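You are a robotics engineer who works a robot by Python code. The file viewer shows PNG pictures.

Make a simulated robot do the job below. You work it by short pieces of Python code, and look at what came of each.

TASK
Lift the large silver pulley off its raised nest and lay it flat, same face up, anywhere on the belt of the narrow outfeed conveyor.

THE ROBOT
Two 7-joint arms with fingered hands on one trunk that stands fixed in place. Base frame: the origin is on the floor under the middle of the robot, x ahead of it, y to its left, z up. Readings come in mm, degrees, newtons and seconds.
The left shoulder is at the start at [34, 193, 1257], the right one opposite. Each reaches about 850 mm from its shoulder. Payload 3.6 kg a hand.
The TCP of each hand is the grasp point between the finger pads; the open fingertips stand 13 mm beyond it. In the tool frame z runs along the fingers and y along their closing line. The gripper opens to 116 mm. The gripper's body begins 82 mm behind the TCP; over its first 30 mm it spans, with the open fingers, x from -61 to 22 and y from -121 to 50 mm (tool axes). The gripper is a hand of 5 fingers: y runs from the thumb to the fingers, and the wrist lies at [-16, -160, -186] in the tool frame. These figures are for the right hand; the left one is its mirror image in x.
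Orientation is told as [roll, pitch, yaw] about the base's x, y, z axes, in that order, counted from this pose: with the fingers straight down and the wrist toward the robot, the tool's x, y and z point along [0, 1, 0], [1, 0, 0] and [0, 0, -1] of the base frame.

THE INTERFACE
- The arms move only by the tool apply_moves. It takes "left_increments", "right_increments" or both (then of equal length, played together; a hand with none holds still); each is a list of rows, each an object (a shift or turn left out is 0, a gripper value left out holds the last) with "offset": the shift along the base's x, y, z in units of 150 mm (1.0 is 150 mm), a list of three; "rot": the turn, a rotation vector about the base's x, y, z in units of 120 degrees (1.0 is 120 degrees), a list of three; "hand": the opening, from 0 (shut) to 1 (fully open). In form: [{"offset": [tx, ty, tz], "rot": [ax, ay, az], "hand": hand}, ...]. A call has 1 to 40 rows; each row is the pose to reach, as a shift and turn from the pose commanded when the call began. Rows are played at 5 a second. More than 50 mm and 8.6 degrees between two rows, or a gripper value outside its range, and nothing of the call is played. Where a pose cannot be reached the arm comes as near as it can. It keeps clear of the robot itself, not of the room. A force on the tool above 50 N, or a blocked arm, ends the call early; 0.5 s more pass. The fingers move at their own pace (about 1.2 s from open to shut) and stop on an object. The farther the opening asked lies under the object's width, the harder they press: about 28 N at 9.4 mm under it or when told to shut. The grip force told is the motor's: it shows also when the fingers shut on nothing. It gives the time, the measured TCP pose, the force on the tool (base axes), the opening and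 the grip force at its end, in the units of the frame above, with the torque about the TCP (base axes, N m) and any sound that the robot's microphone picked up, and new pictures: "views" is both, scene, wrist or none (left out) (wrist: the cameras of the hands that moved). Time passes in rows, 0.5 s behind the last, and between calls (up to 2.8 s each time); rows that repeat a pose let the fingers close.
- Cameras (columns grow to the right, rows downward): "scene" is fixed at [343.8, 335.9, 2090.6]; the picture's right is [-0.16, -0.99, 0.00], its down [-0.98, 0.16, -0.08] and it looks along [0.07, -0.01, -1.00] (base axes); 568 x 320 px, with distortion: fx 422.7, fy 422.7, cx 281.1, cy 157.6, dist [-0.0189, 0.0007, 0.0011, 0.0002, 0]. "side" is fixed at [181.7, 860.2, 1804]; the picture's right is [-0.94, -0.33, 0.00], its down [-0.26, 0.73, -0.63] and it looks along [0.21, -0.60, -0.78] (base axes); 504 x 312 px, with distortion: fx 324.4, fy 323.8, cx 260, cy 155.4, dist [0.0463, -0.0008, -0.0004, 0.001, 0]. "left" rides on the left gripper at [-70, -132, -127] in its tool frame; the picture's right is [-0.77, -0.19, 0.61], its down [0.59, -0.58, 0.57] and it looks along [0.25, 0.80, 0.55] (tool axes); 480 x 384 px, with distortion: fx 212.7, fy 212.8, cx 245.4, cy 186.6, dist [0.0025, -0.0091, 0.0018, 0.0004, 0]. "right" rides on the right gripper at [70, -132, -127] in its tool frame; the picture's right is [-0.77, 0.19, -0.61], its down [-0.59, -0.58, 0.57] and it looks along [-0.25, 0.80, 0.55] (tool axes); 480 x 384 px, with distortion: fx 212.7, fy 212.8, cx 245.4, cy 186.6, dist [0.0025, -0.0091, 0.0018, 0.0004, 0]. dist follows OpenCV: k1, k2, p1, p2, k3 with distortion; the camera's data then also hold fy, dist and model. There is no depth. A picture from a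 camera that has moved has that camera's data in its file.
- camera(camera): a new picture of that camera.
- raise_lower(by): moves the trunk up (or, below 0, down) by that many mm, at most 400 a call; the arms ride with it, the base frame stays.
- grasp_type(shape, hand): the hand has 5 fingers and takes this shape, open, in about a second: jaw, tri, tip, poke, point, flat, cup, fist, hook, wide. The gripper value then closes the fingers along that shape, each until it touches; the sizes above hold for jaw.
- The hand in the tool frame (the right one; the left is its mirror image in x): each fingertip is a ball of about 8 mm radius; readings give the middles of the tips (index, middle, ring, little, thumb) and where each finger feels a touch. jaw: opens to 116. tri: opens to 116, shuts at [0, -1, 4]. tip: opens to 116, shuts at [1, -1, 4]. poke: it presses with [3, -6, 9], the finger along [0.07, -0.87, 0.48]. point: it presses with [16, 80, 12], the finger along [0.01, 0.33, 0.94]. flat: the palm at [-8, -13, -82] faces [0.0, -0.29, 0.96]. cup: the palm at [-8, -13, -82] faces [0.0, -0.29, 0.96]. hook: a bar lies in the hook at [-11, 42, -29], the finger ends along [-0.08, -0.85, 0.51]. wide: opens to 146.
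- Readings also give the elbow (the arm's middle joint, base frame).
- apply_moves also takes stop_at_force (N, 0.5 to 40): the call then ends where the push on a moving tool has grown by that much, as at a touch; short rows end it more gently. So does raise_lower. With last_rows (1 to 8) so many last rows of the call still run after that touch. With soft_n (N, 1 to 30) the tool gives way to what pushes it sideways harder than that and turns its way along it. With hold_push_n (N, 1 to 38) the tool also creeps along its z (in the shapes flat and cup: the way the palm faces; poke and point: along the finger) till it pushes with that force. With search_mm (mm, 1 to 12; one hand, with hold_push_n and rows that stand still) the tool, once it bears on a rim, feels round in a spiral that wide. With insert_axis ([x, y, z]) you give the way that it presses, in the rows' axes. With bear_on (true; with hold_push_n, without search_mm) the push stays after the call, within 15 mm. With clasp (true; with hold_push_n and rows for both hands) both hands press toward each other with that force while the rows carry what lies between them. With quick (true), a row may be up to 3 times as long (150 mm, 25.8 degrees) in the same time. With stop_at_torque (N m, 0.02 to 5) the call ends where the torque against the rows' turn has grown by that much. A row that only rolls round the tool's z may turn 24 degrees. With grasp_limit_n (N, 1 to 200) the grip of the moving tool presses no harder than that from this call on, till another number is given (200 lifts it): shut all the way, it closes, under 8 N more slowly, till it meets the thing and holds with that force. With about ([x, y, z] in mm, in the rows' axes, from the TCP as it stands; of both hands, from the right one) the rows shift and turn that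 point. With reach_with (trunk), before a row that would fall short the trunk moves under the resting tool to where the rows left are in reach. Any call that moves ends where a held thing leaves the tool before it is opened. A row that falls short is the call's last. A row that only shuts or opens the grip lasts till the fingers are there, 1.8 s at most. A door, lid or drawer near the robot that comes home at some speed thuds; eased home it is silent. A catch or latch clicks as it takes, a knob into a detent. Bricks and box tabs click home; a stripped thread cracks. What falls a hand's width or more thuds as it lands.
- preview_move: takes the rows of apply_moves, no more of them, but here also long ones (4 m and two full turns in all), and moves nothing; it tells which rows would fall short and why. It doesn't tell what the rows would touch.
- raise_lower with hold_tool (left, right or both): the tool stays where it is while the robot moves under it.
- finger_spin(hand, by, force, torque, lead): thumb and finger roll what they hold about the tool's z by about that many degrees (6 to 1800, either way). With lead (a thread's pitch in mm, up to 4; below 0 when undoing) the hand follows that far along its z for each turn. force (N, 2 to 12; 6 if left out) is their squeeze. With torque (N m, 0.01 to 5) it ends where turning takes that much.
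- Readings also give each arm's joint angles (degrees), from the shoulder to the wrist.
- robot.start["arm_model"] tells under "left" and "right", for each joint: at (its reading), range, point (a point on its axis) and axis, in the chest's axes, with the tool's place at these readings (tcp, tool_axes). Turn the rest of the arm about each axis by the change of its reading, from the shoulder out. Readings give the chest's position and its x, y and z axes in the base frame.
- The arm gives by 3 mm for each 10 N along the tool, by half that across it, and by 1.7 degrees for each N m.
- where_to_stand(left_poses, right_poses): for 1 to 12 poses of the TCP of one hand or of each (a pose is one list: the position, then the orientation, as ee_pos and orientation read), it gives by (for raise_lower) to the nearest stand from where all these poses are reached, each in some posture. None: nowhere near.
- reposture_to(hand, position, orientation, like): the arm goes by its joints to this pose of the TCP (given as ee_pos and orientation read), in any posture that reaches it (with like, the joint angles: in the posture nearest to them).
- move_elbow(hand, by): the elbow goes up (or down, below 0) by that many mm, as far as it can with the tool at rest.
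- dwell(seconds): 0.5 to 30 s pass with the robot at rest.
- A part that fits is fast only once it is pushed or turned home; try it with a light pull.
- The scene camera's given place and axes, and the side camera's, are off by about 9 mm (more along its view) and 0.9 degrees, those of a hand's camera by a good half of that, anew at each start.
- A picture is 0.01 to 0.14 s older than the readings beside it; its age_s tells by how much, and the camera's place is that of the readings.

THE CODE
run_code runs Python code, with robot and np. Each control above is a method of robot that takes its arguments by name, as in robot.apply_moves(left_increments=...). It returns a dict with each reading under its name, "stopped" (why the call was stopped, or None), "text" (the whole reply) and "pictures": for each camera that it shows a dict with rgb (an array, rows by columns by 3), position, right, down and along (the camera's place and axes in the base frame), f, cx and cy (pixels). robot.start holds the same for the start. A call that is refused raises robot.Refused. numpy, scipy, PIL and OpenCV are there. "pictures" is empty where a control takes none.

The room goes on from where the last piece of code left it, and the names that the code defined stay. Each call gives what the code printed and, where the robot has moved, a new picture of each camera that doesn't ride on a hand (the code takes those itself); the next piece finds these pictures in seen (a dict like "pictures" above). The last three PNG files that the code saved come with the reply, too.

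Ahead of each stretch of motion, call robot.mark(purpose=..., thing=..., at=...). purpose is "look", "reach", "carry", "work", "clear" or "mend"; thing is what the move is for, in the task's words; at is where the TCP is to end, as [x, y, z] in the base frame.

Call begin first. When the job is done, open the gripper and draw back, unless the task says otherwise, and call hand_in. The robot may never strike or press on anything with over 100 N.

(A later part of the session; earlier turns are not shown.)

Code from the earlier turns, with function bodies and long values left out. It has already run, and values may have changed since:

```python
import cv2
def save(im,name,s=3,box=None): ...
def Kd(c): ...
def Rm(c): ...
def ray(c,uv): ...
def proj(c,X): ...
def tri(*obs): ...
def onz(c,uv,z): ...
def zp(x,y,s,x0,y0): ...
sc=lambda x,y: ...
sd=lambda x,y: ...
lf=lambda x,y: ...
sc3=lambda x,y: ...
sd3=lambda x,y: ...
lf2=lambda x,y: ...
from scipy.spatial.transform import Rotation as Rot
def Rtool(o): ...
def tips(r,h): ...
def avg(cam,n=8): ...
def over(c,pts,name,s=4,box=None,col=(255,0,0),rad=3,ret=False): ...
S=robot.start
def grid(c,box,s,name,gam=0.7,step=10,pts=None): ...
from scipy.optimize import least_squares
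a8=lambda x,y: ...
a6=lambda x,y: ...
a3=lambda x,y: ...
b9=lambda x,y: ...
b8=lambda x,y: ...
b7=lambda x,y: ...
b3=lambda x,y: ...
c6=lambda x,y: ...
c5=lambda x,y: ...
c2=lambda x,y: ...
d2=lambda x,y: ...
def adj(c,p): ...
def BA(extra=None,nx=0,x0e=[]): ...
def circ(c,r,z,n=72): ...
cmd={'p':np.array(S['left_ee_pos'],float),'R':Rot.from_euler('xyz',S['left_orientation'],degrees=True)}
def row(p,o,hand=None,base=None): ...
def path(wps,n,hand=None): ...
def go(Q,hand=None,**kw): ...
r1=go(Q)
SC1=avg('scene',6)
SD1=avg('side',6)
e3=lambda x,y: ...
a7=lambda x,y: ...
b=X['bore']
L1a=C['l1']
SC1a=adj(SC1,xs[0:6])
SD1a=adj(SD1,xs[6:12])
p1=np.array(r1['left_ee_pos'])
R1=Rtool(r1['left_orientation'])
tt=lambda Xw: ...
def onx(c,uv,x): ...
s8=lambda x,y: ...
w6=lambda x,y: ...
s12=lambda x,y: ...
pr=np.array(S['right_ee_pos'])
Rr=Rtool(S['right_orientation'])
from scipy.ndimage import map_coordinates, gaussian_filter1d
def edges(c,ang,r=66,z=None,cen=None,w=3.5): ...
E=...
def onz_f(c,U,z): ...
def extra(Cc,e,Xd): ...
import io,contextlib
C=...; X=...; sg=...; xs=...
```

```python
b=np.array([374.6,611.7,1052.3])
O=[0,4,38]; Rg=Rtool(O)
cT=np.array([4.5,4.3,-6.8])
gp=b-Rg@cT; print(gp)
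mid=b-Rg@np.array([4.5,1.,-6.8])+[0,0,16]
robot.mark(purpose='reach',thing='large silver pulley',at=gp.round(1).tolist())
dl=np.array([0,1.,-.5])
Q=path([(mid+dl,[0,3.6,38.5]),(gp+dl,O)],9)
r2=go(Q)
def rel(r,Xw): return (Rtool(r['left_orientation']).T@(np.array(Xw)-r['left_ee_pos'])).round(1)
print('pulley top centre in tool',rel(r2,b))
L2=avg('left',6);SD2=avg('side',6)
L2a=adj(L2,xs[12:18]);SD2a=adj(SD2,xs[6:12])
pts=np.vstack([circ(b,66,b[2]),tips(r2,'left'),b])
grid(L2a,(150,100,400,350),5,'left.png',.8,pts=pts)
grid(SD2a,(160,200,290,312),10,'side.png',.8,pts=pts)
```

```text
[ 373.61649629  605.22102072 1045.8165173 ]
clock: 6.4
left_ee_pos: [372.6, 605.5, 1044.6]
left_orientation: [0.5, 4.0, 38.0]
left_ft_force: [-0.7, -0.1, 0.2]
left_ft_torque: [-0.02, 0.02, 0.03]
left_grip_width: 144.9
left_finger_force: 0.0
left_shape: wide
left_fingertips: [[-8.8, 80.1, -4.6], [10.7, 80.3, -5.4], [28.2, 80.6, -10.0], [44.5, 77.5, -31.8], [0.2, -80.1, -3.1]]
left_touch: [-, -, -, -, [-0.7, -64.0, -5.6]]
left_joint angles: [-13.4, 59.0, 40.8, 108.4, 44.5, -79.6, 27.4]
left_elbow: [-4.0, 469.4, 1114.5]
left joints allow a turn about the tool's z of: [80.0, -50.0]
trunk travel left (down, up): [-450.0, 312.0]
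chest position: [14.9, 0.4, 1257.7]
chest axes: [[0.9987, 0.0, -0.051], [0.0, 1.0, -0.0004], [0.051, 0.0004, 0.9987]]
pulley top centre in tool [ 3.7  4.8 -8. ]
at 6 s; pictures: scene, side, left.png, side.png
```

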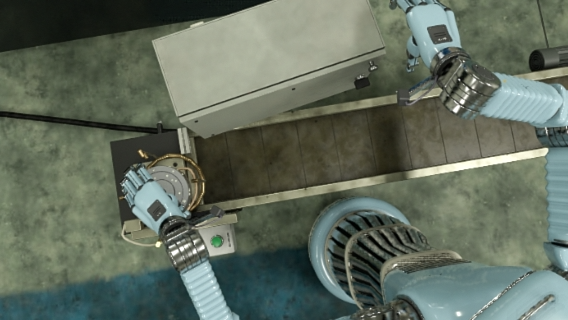

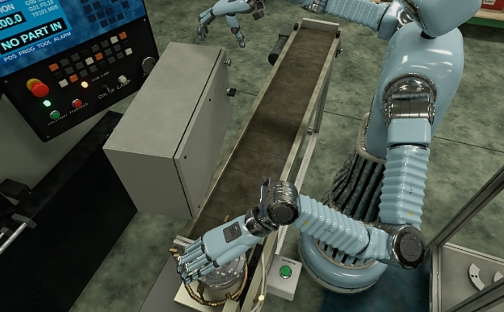

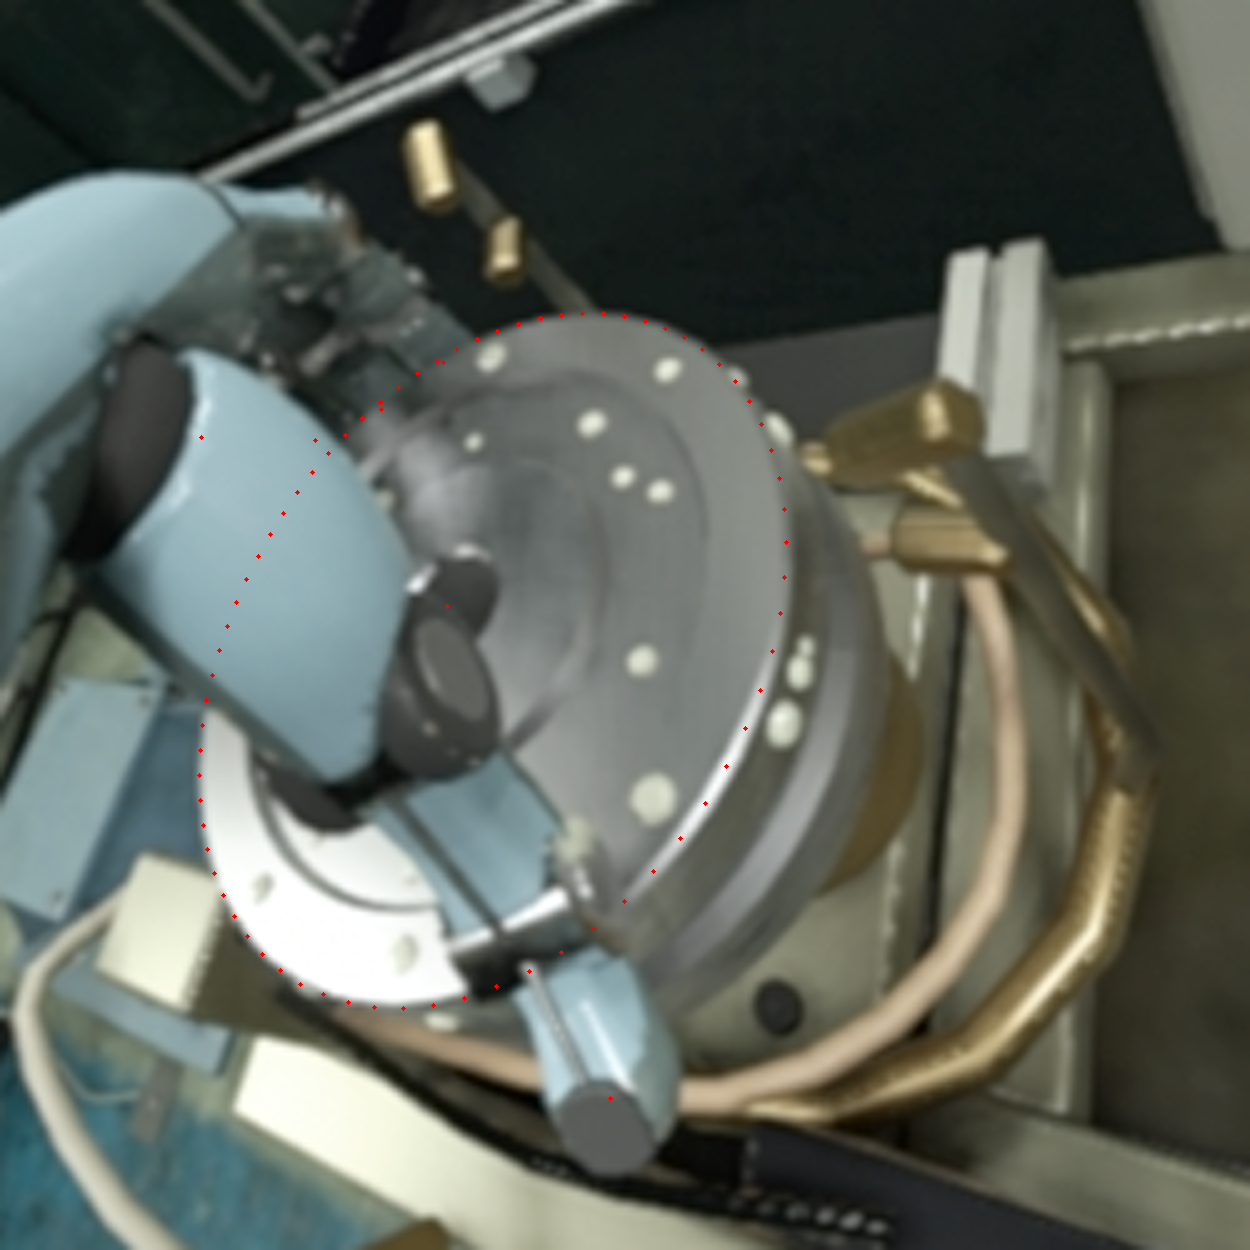

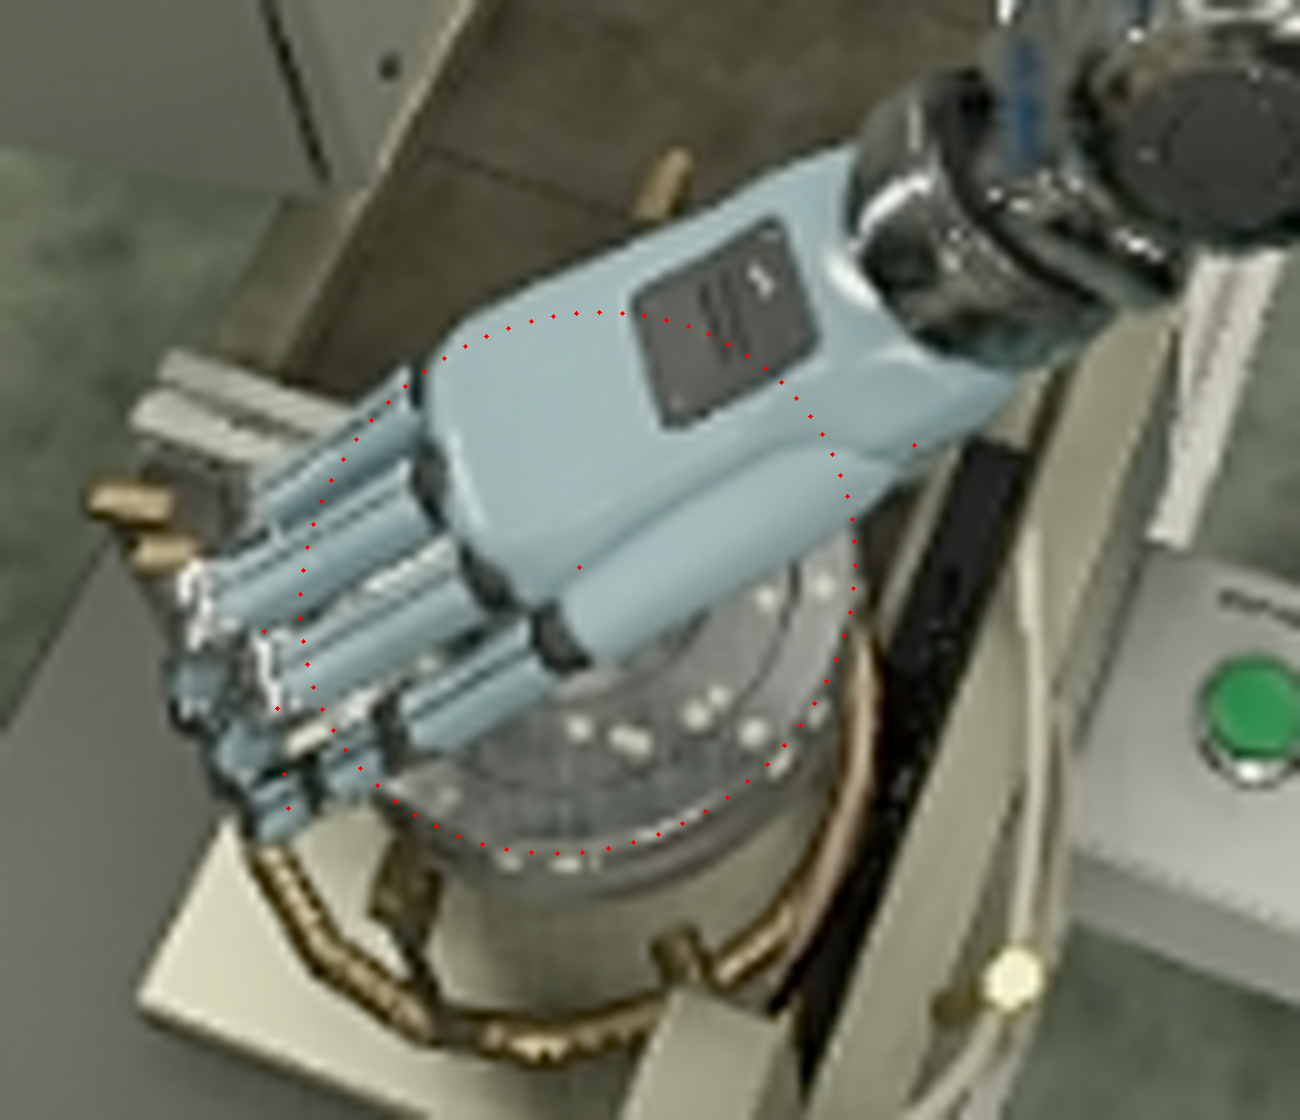

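```python
for n in ['nzA1','nzA2','nzB1','nzC1']: print(n,rel(r2,X[n]))
O=[0,5.3,38]; Rg=Rtool(O)
gp=b-Rg@np.array([6,6.5,-5.6]); print(gp)
dl=cmd['p']-np.array(r2['left_ee_pos']); print(dl)
tgt=np.r_[gp+dl*[.7,.7,.3],-0.3,5.3,38]
cur=np.r_[cmd['p'],cmd['R'].as_euler('xyz',degrees=True)]
Q=np.array([cur+.6*(tgt-cur),tgt,tgt,tgt])
r3=go(Q,hand=[1,1,0,0])
print('pulley top centre in tool',rel(r3,b))
L3=avg('left',6);L3a=adj(L3,xs[12:18])
pts=np.vstack([circ(b,66,b[2]),tips(r3,'left'),b])
grid(L3a,(150,100,400,350),5,'left.png',.8,pts=pts)
```

```text
nzA1 [-35.3  98.9 -38. ]
nzA2 [-35.5  97.9  -9.1]
nzB1 [ 69.4  57.2 -33.5]
nzC1 [-74.4 -40.6 -29.3]
[ 372.78617886  602.66877832 1047.32435051]
[1.01649629 0.72102072 0.7165173 ]
clock: 8.5
left_ee_pos: [373.7, 602.1, 1047.7]
left_orientation: [-0.2, 5.9, 37.8]
left_ft_force: [0.3, 0.8, 3.8]
left_mean force: [1.46, 1.08, 3.06]
left_ft_torque: [-0.24, 0.22, -0.06]
left_grip_width: 130.3
left_finger_force: 28.5
left_shape: wide
left_fingertips: [[-9.3, 72.0, 1.5], [10.5, 75.3, -1.2], [27.6, 72.2, -3.7], [43.6, 67.8, -20.9], [-0.8, -71.6, 1.5]]
left_touch: [[-7.6, 67.6, 0.9], [10.1, 70.0, -0.8], [26.2, 66.9, -2.7], -, [0.0, -63.8, -0.1]]
left_joint angles: [-12.4, 60.4, 40.7, 107.4, 46.5, -81.7, 27.6]
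left_elbow: [0.1, 470.9, 1120.4]
left joints allow a turn about the tool's z of: [80.0, -120.0]
trunk travel left (down, up): [-450.0, 312.0]
chest position: [15.1, 0.4, 1257.7]
chest axes: [[0.9987, -0.0001, -0.0511], [0.0001, 1.0, -0.0004], [0.0511, 0.0004, 0.9987]]
pulley top centre in tool [ 7.   6.1 -5.3]
at 9 s; pictures: scene, side, left.png
```

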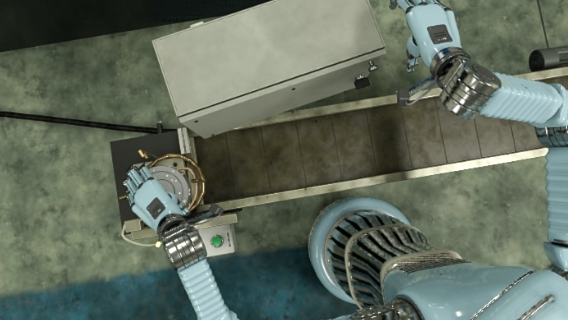

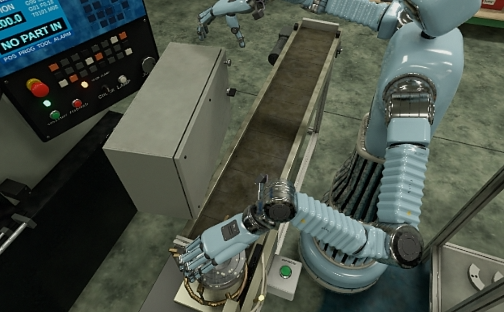

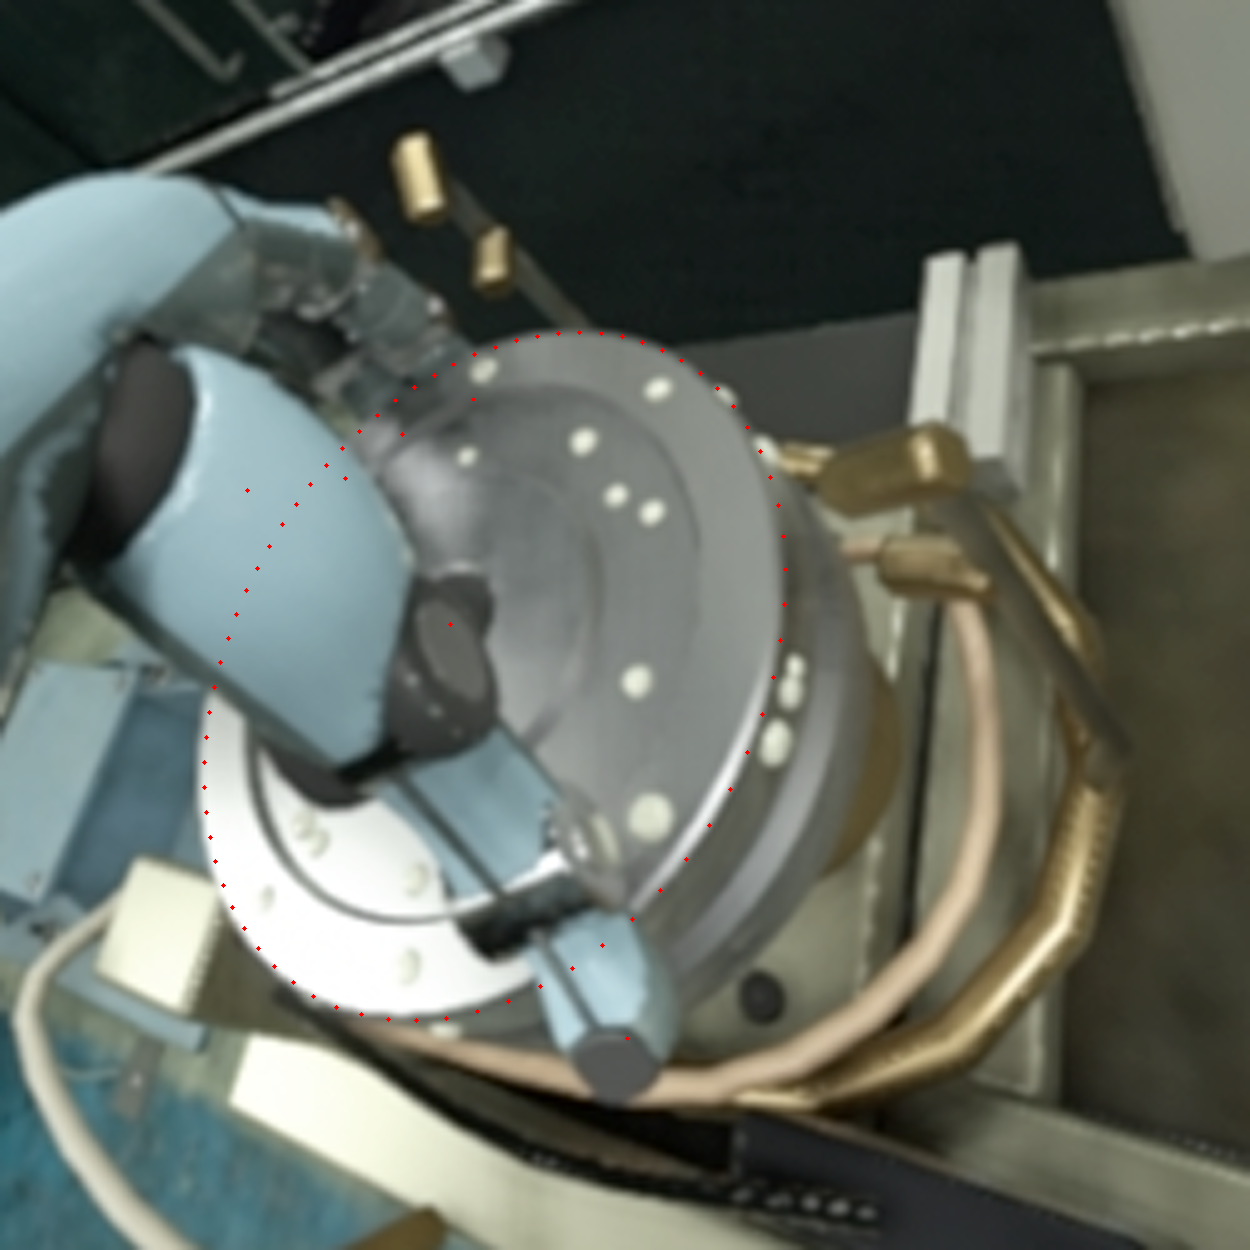

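```python
robot.mark(purpose='carry',thing='large silver pulley',at=[418.,315.,930.])
cur=np.r_[cmd['p'],cmd['R'].as_euler('xyz',degrees=True)]
Q=np.array([cur+[0,0,dz,0,0,0] for dz in (1.5,4.5,8.5,12,14)])
r4=go(Q)
L4=avg('left',4);L4a=adj(L4,xs[12:18])
cT=rel(r3,b); nT=Rtool(r3['left_orientation']).T@[0,0,1]
def heldpts(r):
    Rn=Rtool(r['left_orientation'])@Rtool(r3['left_orientation']).T
    return (np.vstack([circ(b,66,b[2]),b])-r3['left_ee_pos'])@Rn.T+r['left_ee_pos']
grid(L4a,(150,100,400,350),5,'left.png',.8,pts=np.vstack([heldpts(r4),tips(r4,'left')]))
```

```text
clock: 10.0
left_ee_pos: [373.8, 603.8, 1064.5]
left_orientation: [-0.1, 5.7, 38.0]
left_ft_force: [-1.0, 0.0, 3.6]
left_ft_torque: [-0.09, 0.05, -0.04]
left_grip_width: 88.3
left_finger_force: 28.1
left_shape: wide
left_fingertips: [[-7.5, 42.4, 7.1], [10.4, 47.5, 5.1], [27.2, 61.1, 0.9], [42.6, 52.6, -15.7], [-0.1, -39.6, 7.4]]
left_touch: [[-5.9, 36.9, 9.4], -, -, -, [-0.1, -37.9, 13.5]]
left_joint angles: [-12.0, 61.9, 42.1, 107.5, 47.7, -83.4, 27.7]
left_elbow: [2.4, 476.6, 1127.3]
left joints allow a turn about the tool's z of: [80.0, -120.0]
trunk travel left (down, up): [-450.0, 312.0]
chest position: [15.0, 0.3, 1257.7]
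chest axes: [[0.9987, 0.0004, -0.051], [-0.0004, 1.0, -0.0003], [0.051, 0.0003, 0.9987]]
at 10 s; pictures: scene, side, left.png
```

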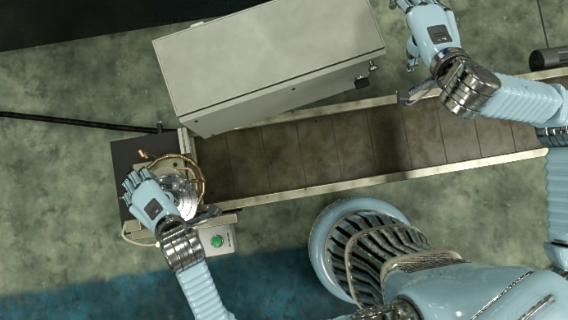

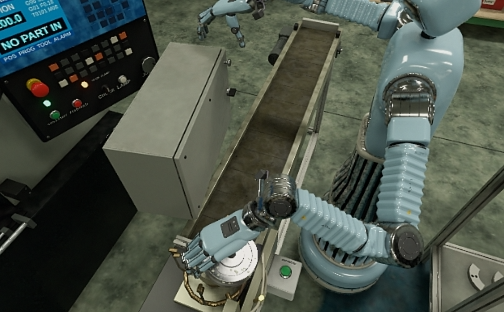

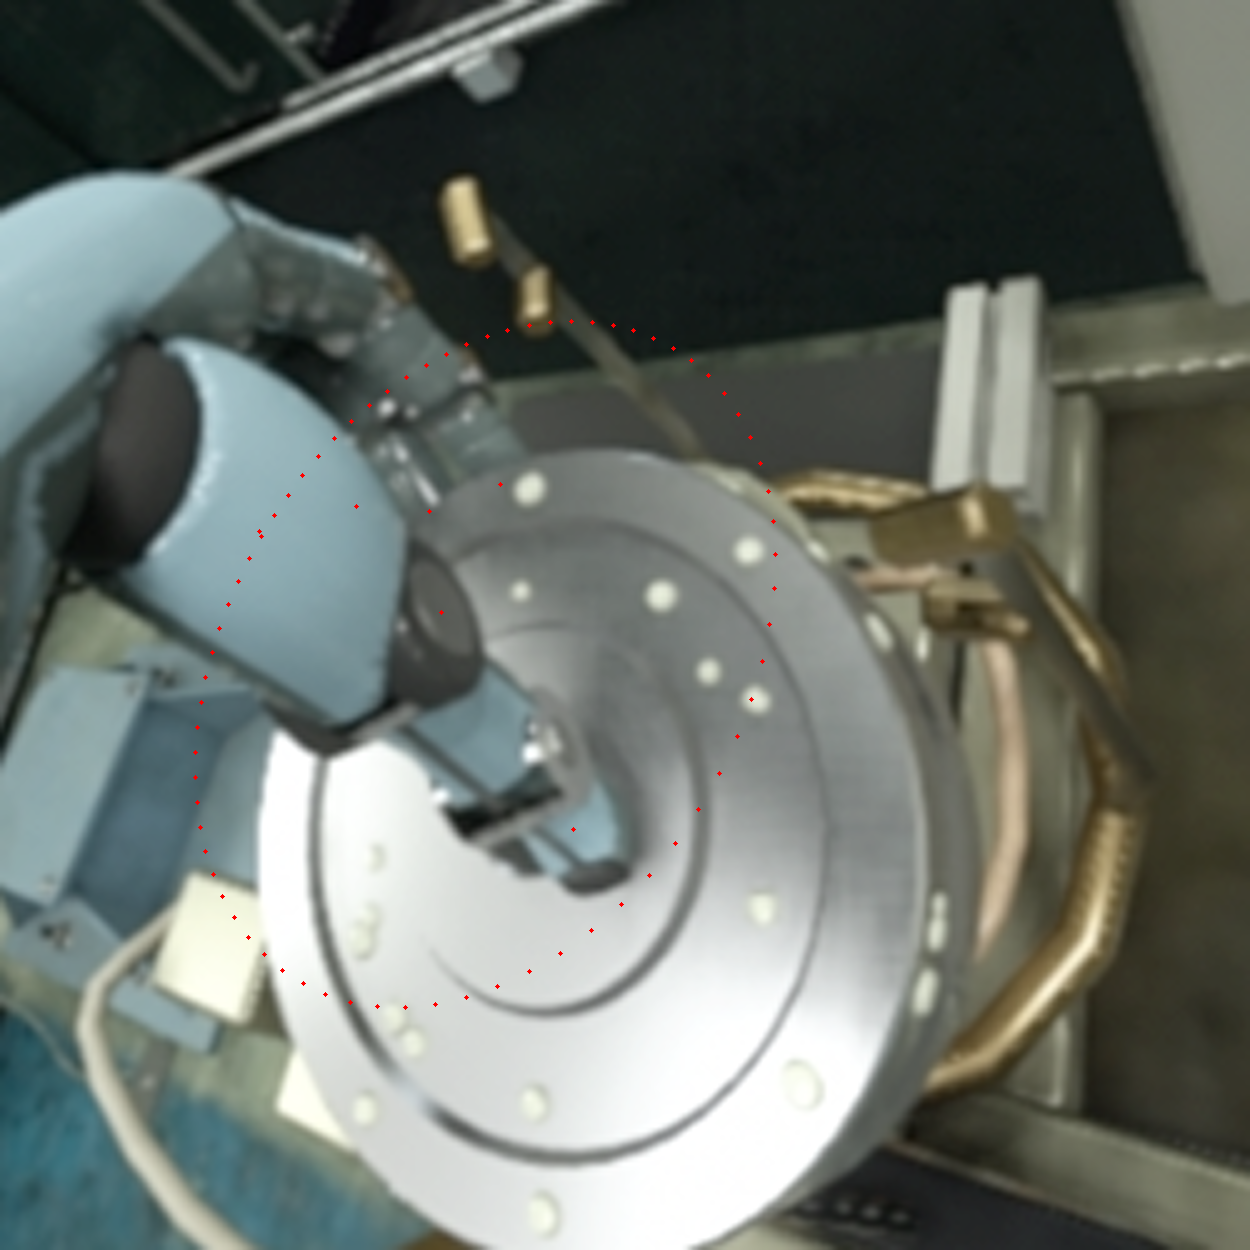

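```python
L4=avg('left',8);SD4=avg('side',8);SC4=avg('scene',8)
L4a=adj(L4,xs[12:18]);SD4a=adj(SD4,xs[6:12]);SC4a=adj(SC4,xs[0:6])
print(L4['position'])
old=np.vstack([circ(b,66,b[2],36)])
grid(L4a,(160,130,400,384),5,'left.png',.9)
grid(SD4a,(165,205,295,312),11,'side.png',.8,pts=old)
grid(SC4a,(110,135,230,255),10,'scene.png',.9,pts=old)
```

```text
[ 321.8  475.3 1203. ]
at 10 s; pictures: left.png, side.png, scene.png
```

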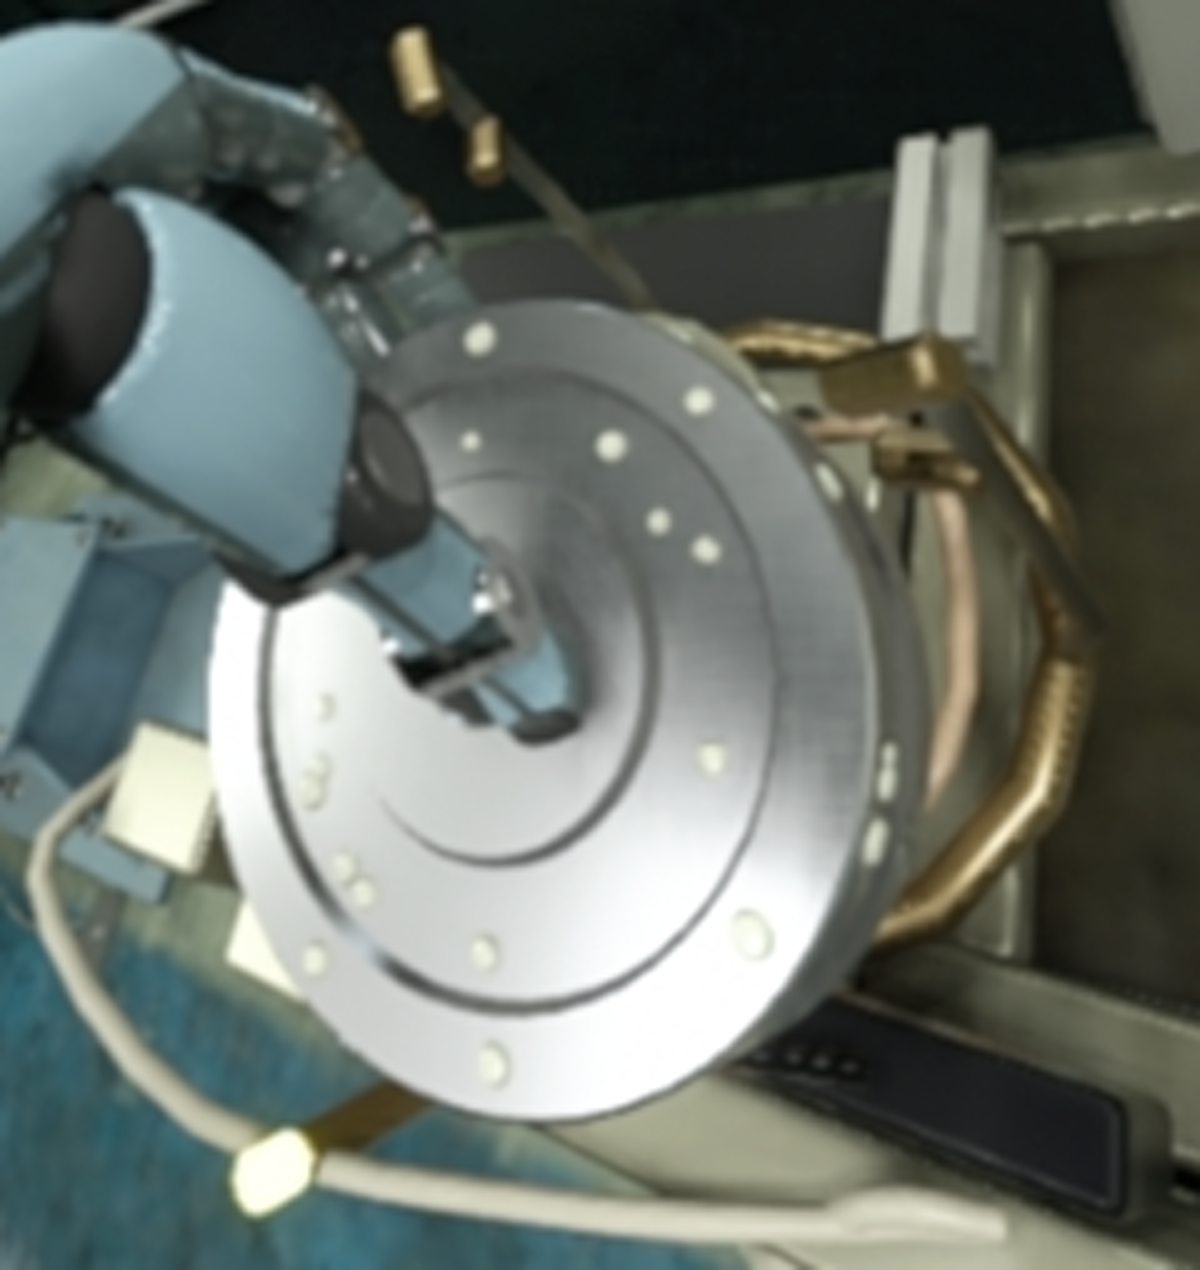

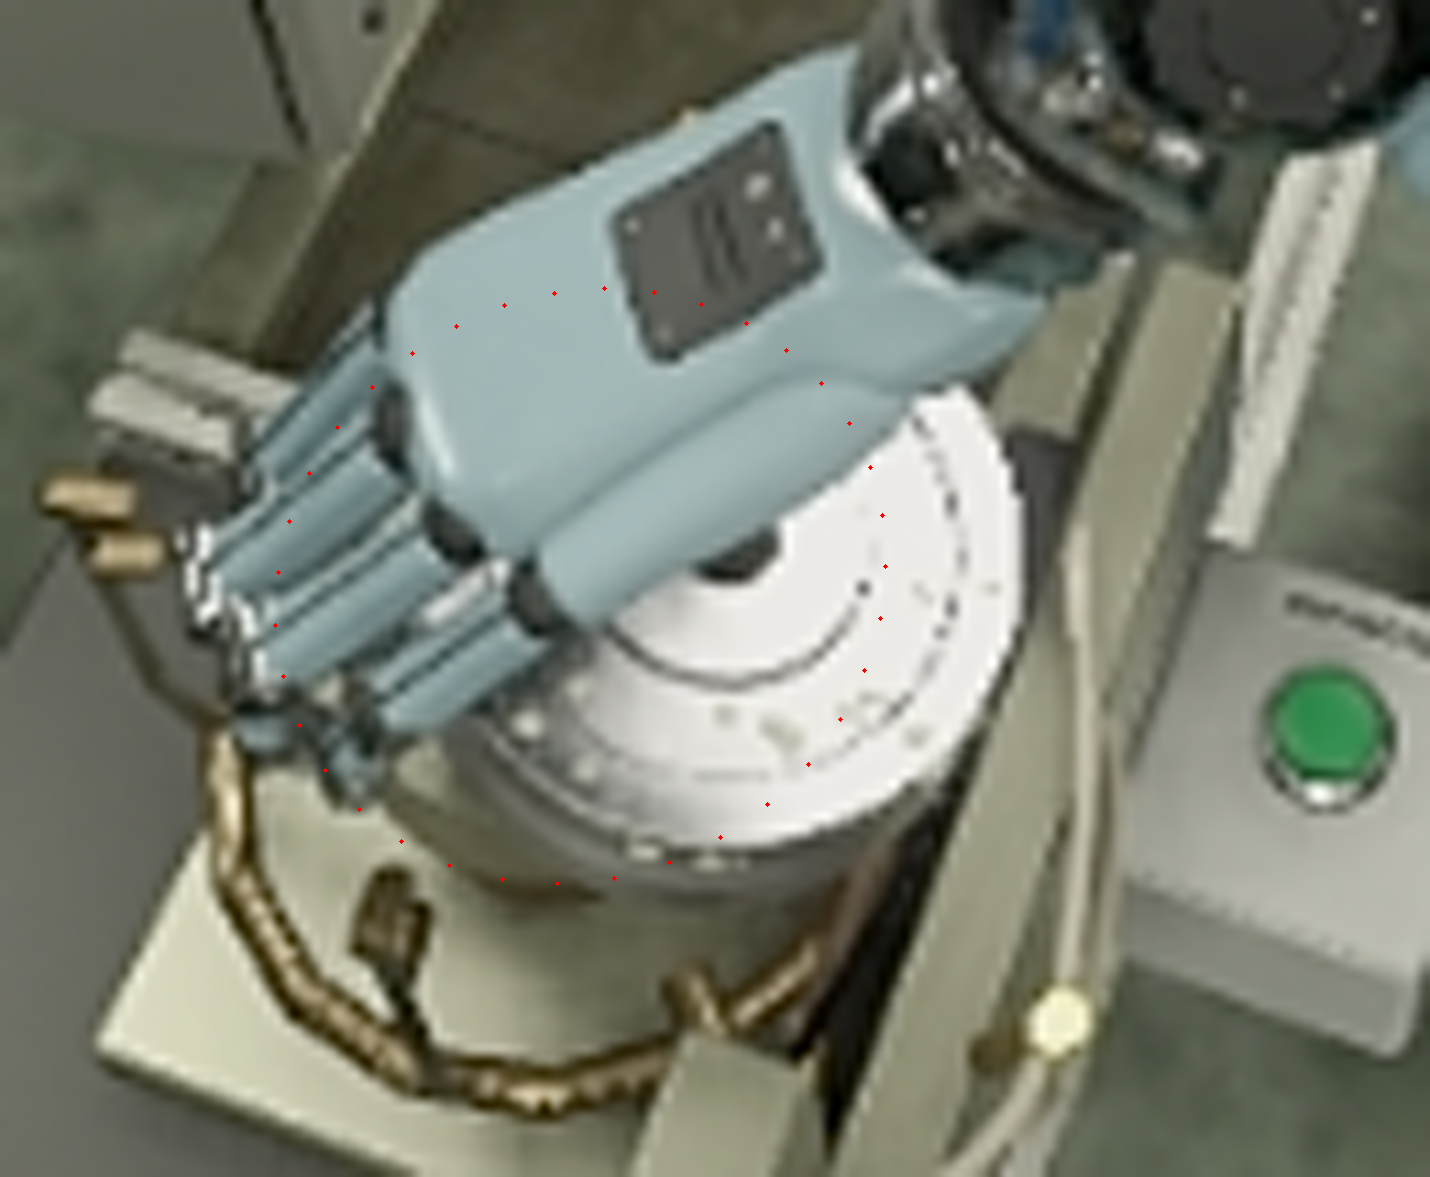

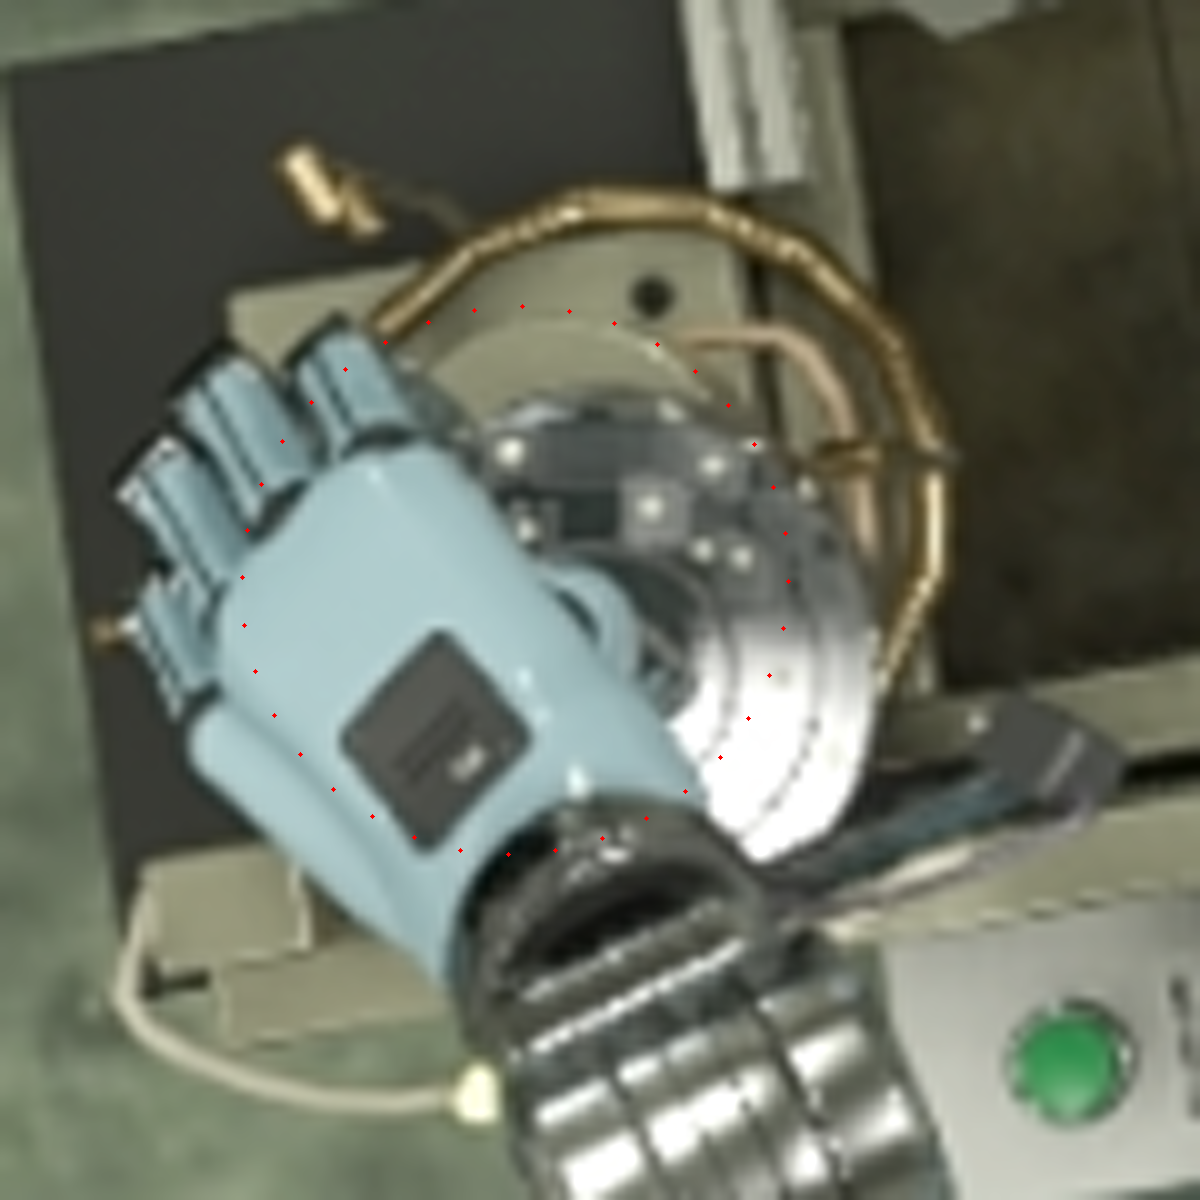

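```python
u2=[(491,357),(667,370),(592,424),(473,442),(623,477),(660,491),(642,661),(653,798),(262,886),(404,953),(411,877)]
u4=[(480,339),(699,400),(610,445),(470,441),(658,521),(706,550),(711,758),(750,933),(315,958),(492,1065),(483,953)]
D=np.array([onz(L2a,zp(x,y,5,150,100),b[2]) for x,y in u2])-b
print(D.round(1))
def fitpose(c,U,idx=None,x0=None):
    Dd=D if idx is None else D[idx]
    f=lambda x:(proj(c,Rot.from_rotvec(x[3:],degrees=True).apply(Dd)+x[:3])-U).ravel()
    s=least_squares(f,np.r_[b,0,0,0] if x0 is None else x0); return s.x,np.abs(s.fun).max()
x4,e=fitpose(L4a,np.array([zp(x,y,5,160,130) for x,y in u4])); print(x4.round(1),e)
Rp=Rot.from_rotvec(x4[3:],degrees=True); print('normal',Rp.apply([0,0,1]), 'tool',rel(r4,x4[:3]))
bot=Rp.apply(circ([0,0],66,-38))+x4[:3]; print('bottom rim z',bot[:,2].min(),bot[:,2].max(),bot[bot[:,2].argmin()])
top=Rp.apply(circ([0,0],66,0))+x4[:3]
# nest top edge seen in scene / side
for z in (1004,1014):
    Pn=np.array([onz(SC4a,zp(x,y,10,110,135),z) for x,y in [(425,375),(480,335),(550,318),(620,330),(680,365),(720,405)]]+[onz(SD4a,zp(x,y,11,165,205),z) for x,y in [(385,790),(430,845),(490,880),(560,900)]])
    print(z,np.linalg.norm(Pn[:,:2]-b[:2],axis=1).round(1))
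nest=circ(b,66,1014,48)
grid(SD4a,(165,205,295,312),11,'side.png',.7,pts=np.vstack([top,nest]))
grid(SC4a,(110,135,230,255),10,'scene.png',.9,pts=np.vstack([top,nest]))
grid(L2a,(150,100,400,350),5,'left.png',.7,pts=np.vstack([circ(b,66,1014),circ(b,66,1034),circ(b,60,1000)]))
```

```text
[[ 57.9  10.7   0. ]
 [ 47.  -35.9   0. ]
 [ 37.1 -22.1   0. ]
 [ 36.2   7.6   0. ]
 [ 25.  -32.3   0. ]
 [ 21.7 -40.6   0. ]
 [ -8.3 -44.7   0. ]
 [-28.3 -51.7   0. ]
 [-53.8  23.3   0. ]
 [-56.8 -14.2   0. ]
 [-46.2 -11.    0. ]]
[ 346.4  595.4 1053.8    3.4  -10.2   -0.5] 3.627718249489021
normal [-0.17655956 -0.05828815  0.98256258] tool [ 10.2 -25.6  13.3]
bottom rim z 1004.1889208215239 1028.7267776858744 [ 291.96203189  575.9661697  1004.18892082]
1004 [62.8 65.3 65.6 63.7 60.4 57.8 55.2 54.8 54.2 54.5]
1014 [60.9 64.  65.  63.7 61.2 59.1 55.6 56.4 56.5 57.5]
at 10 s; pictures: side.png, scene.png, left.png
```

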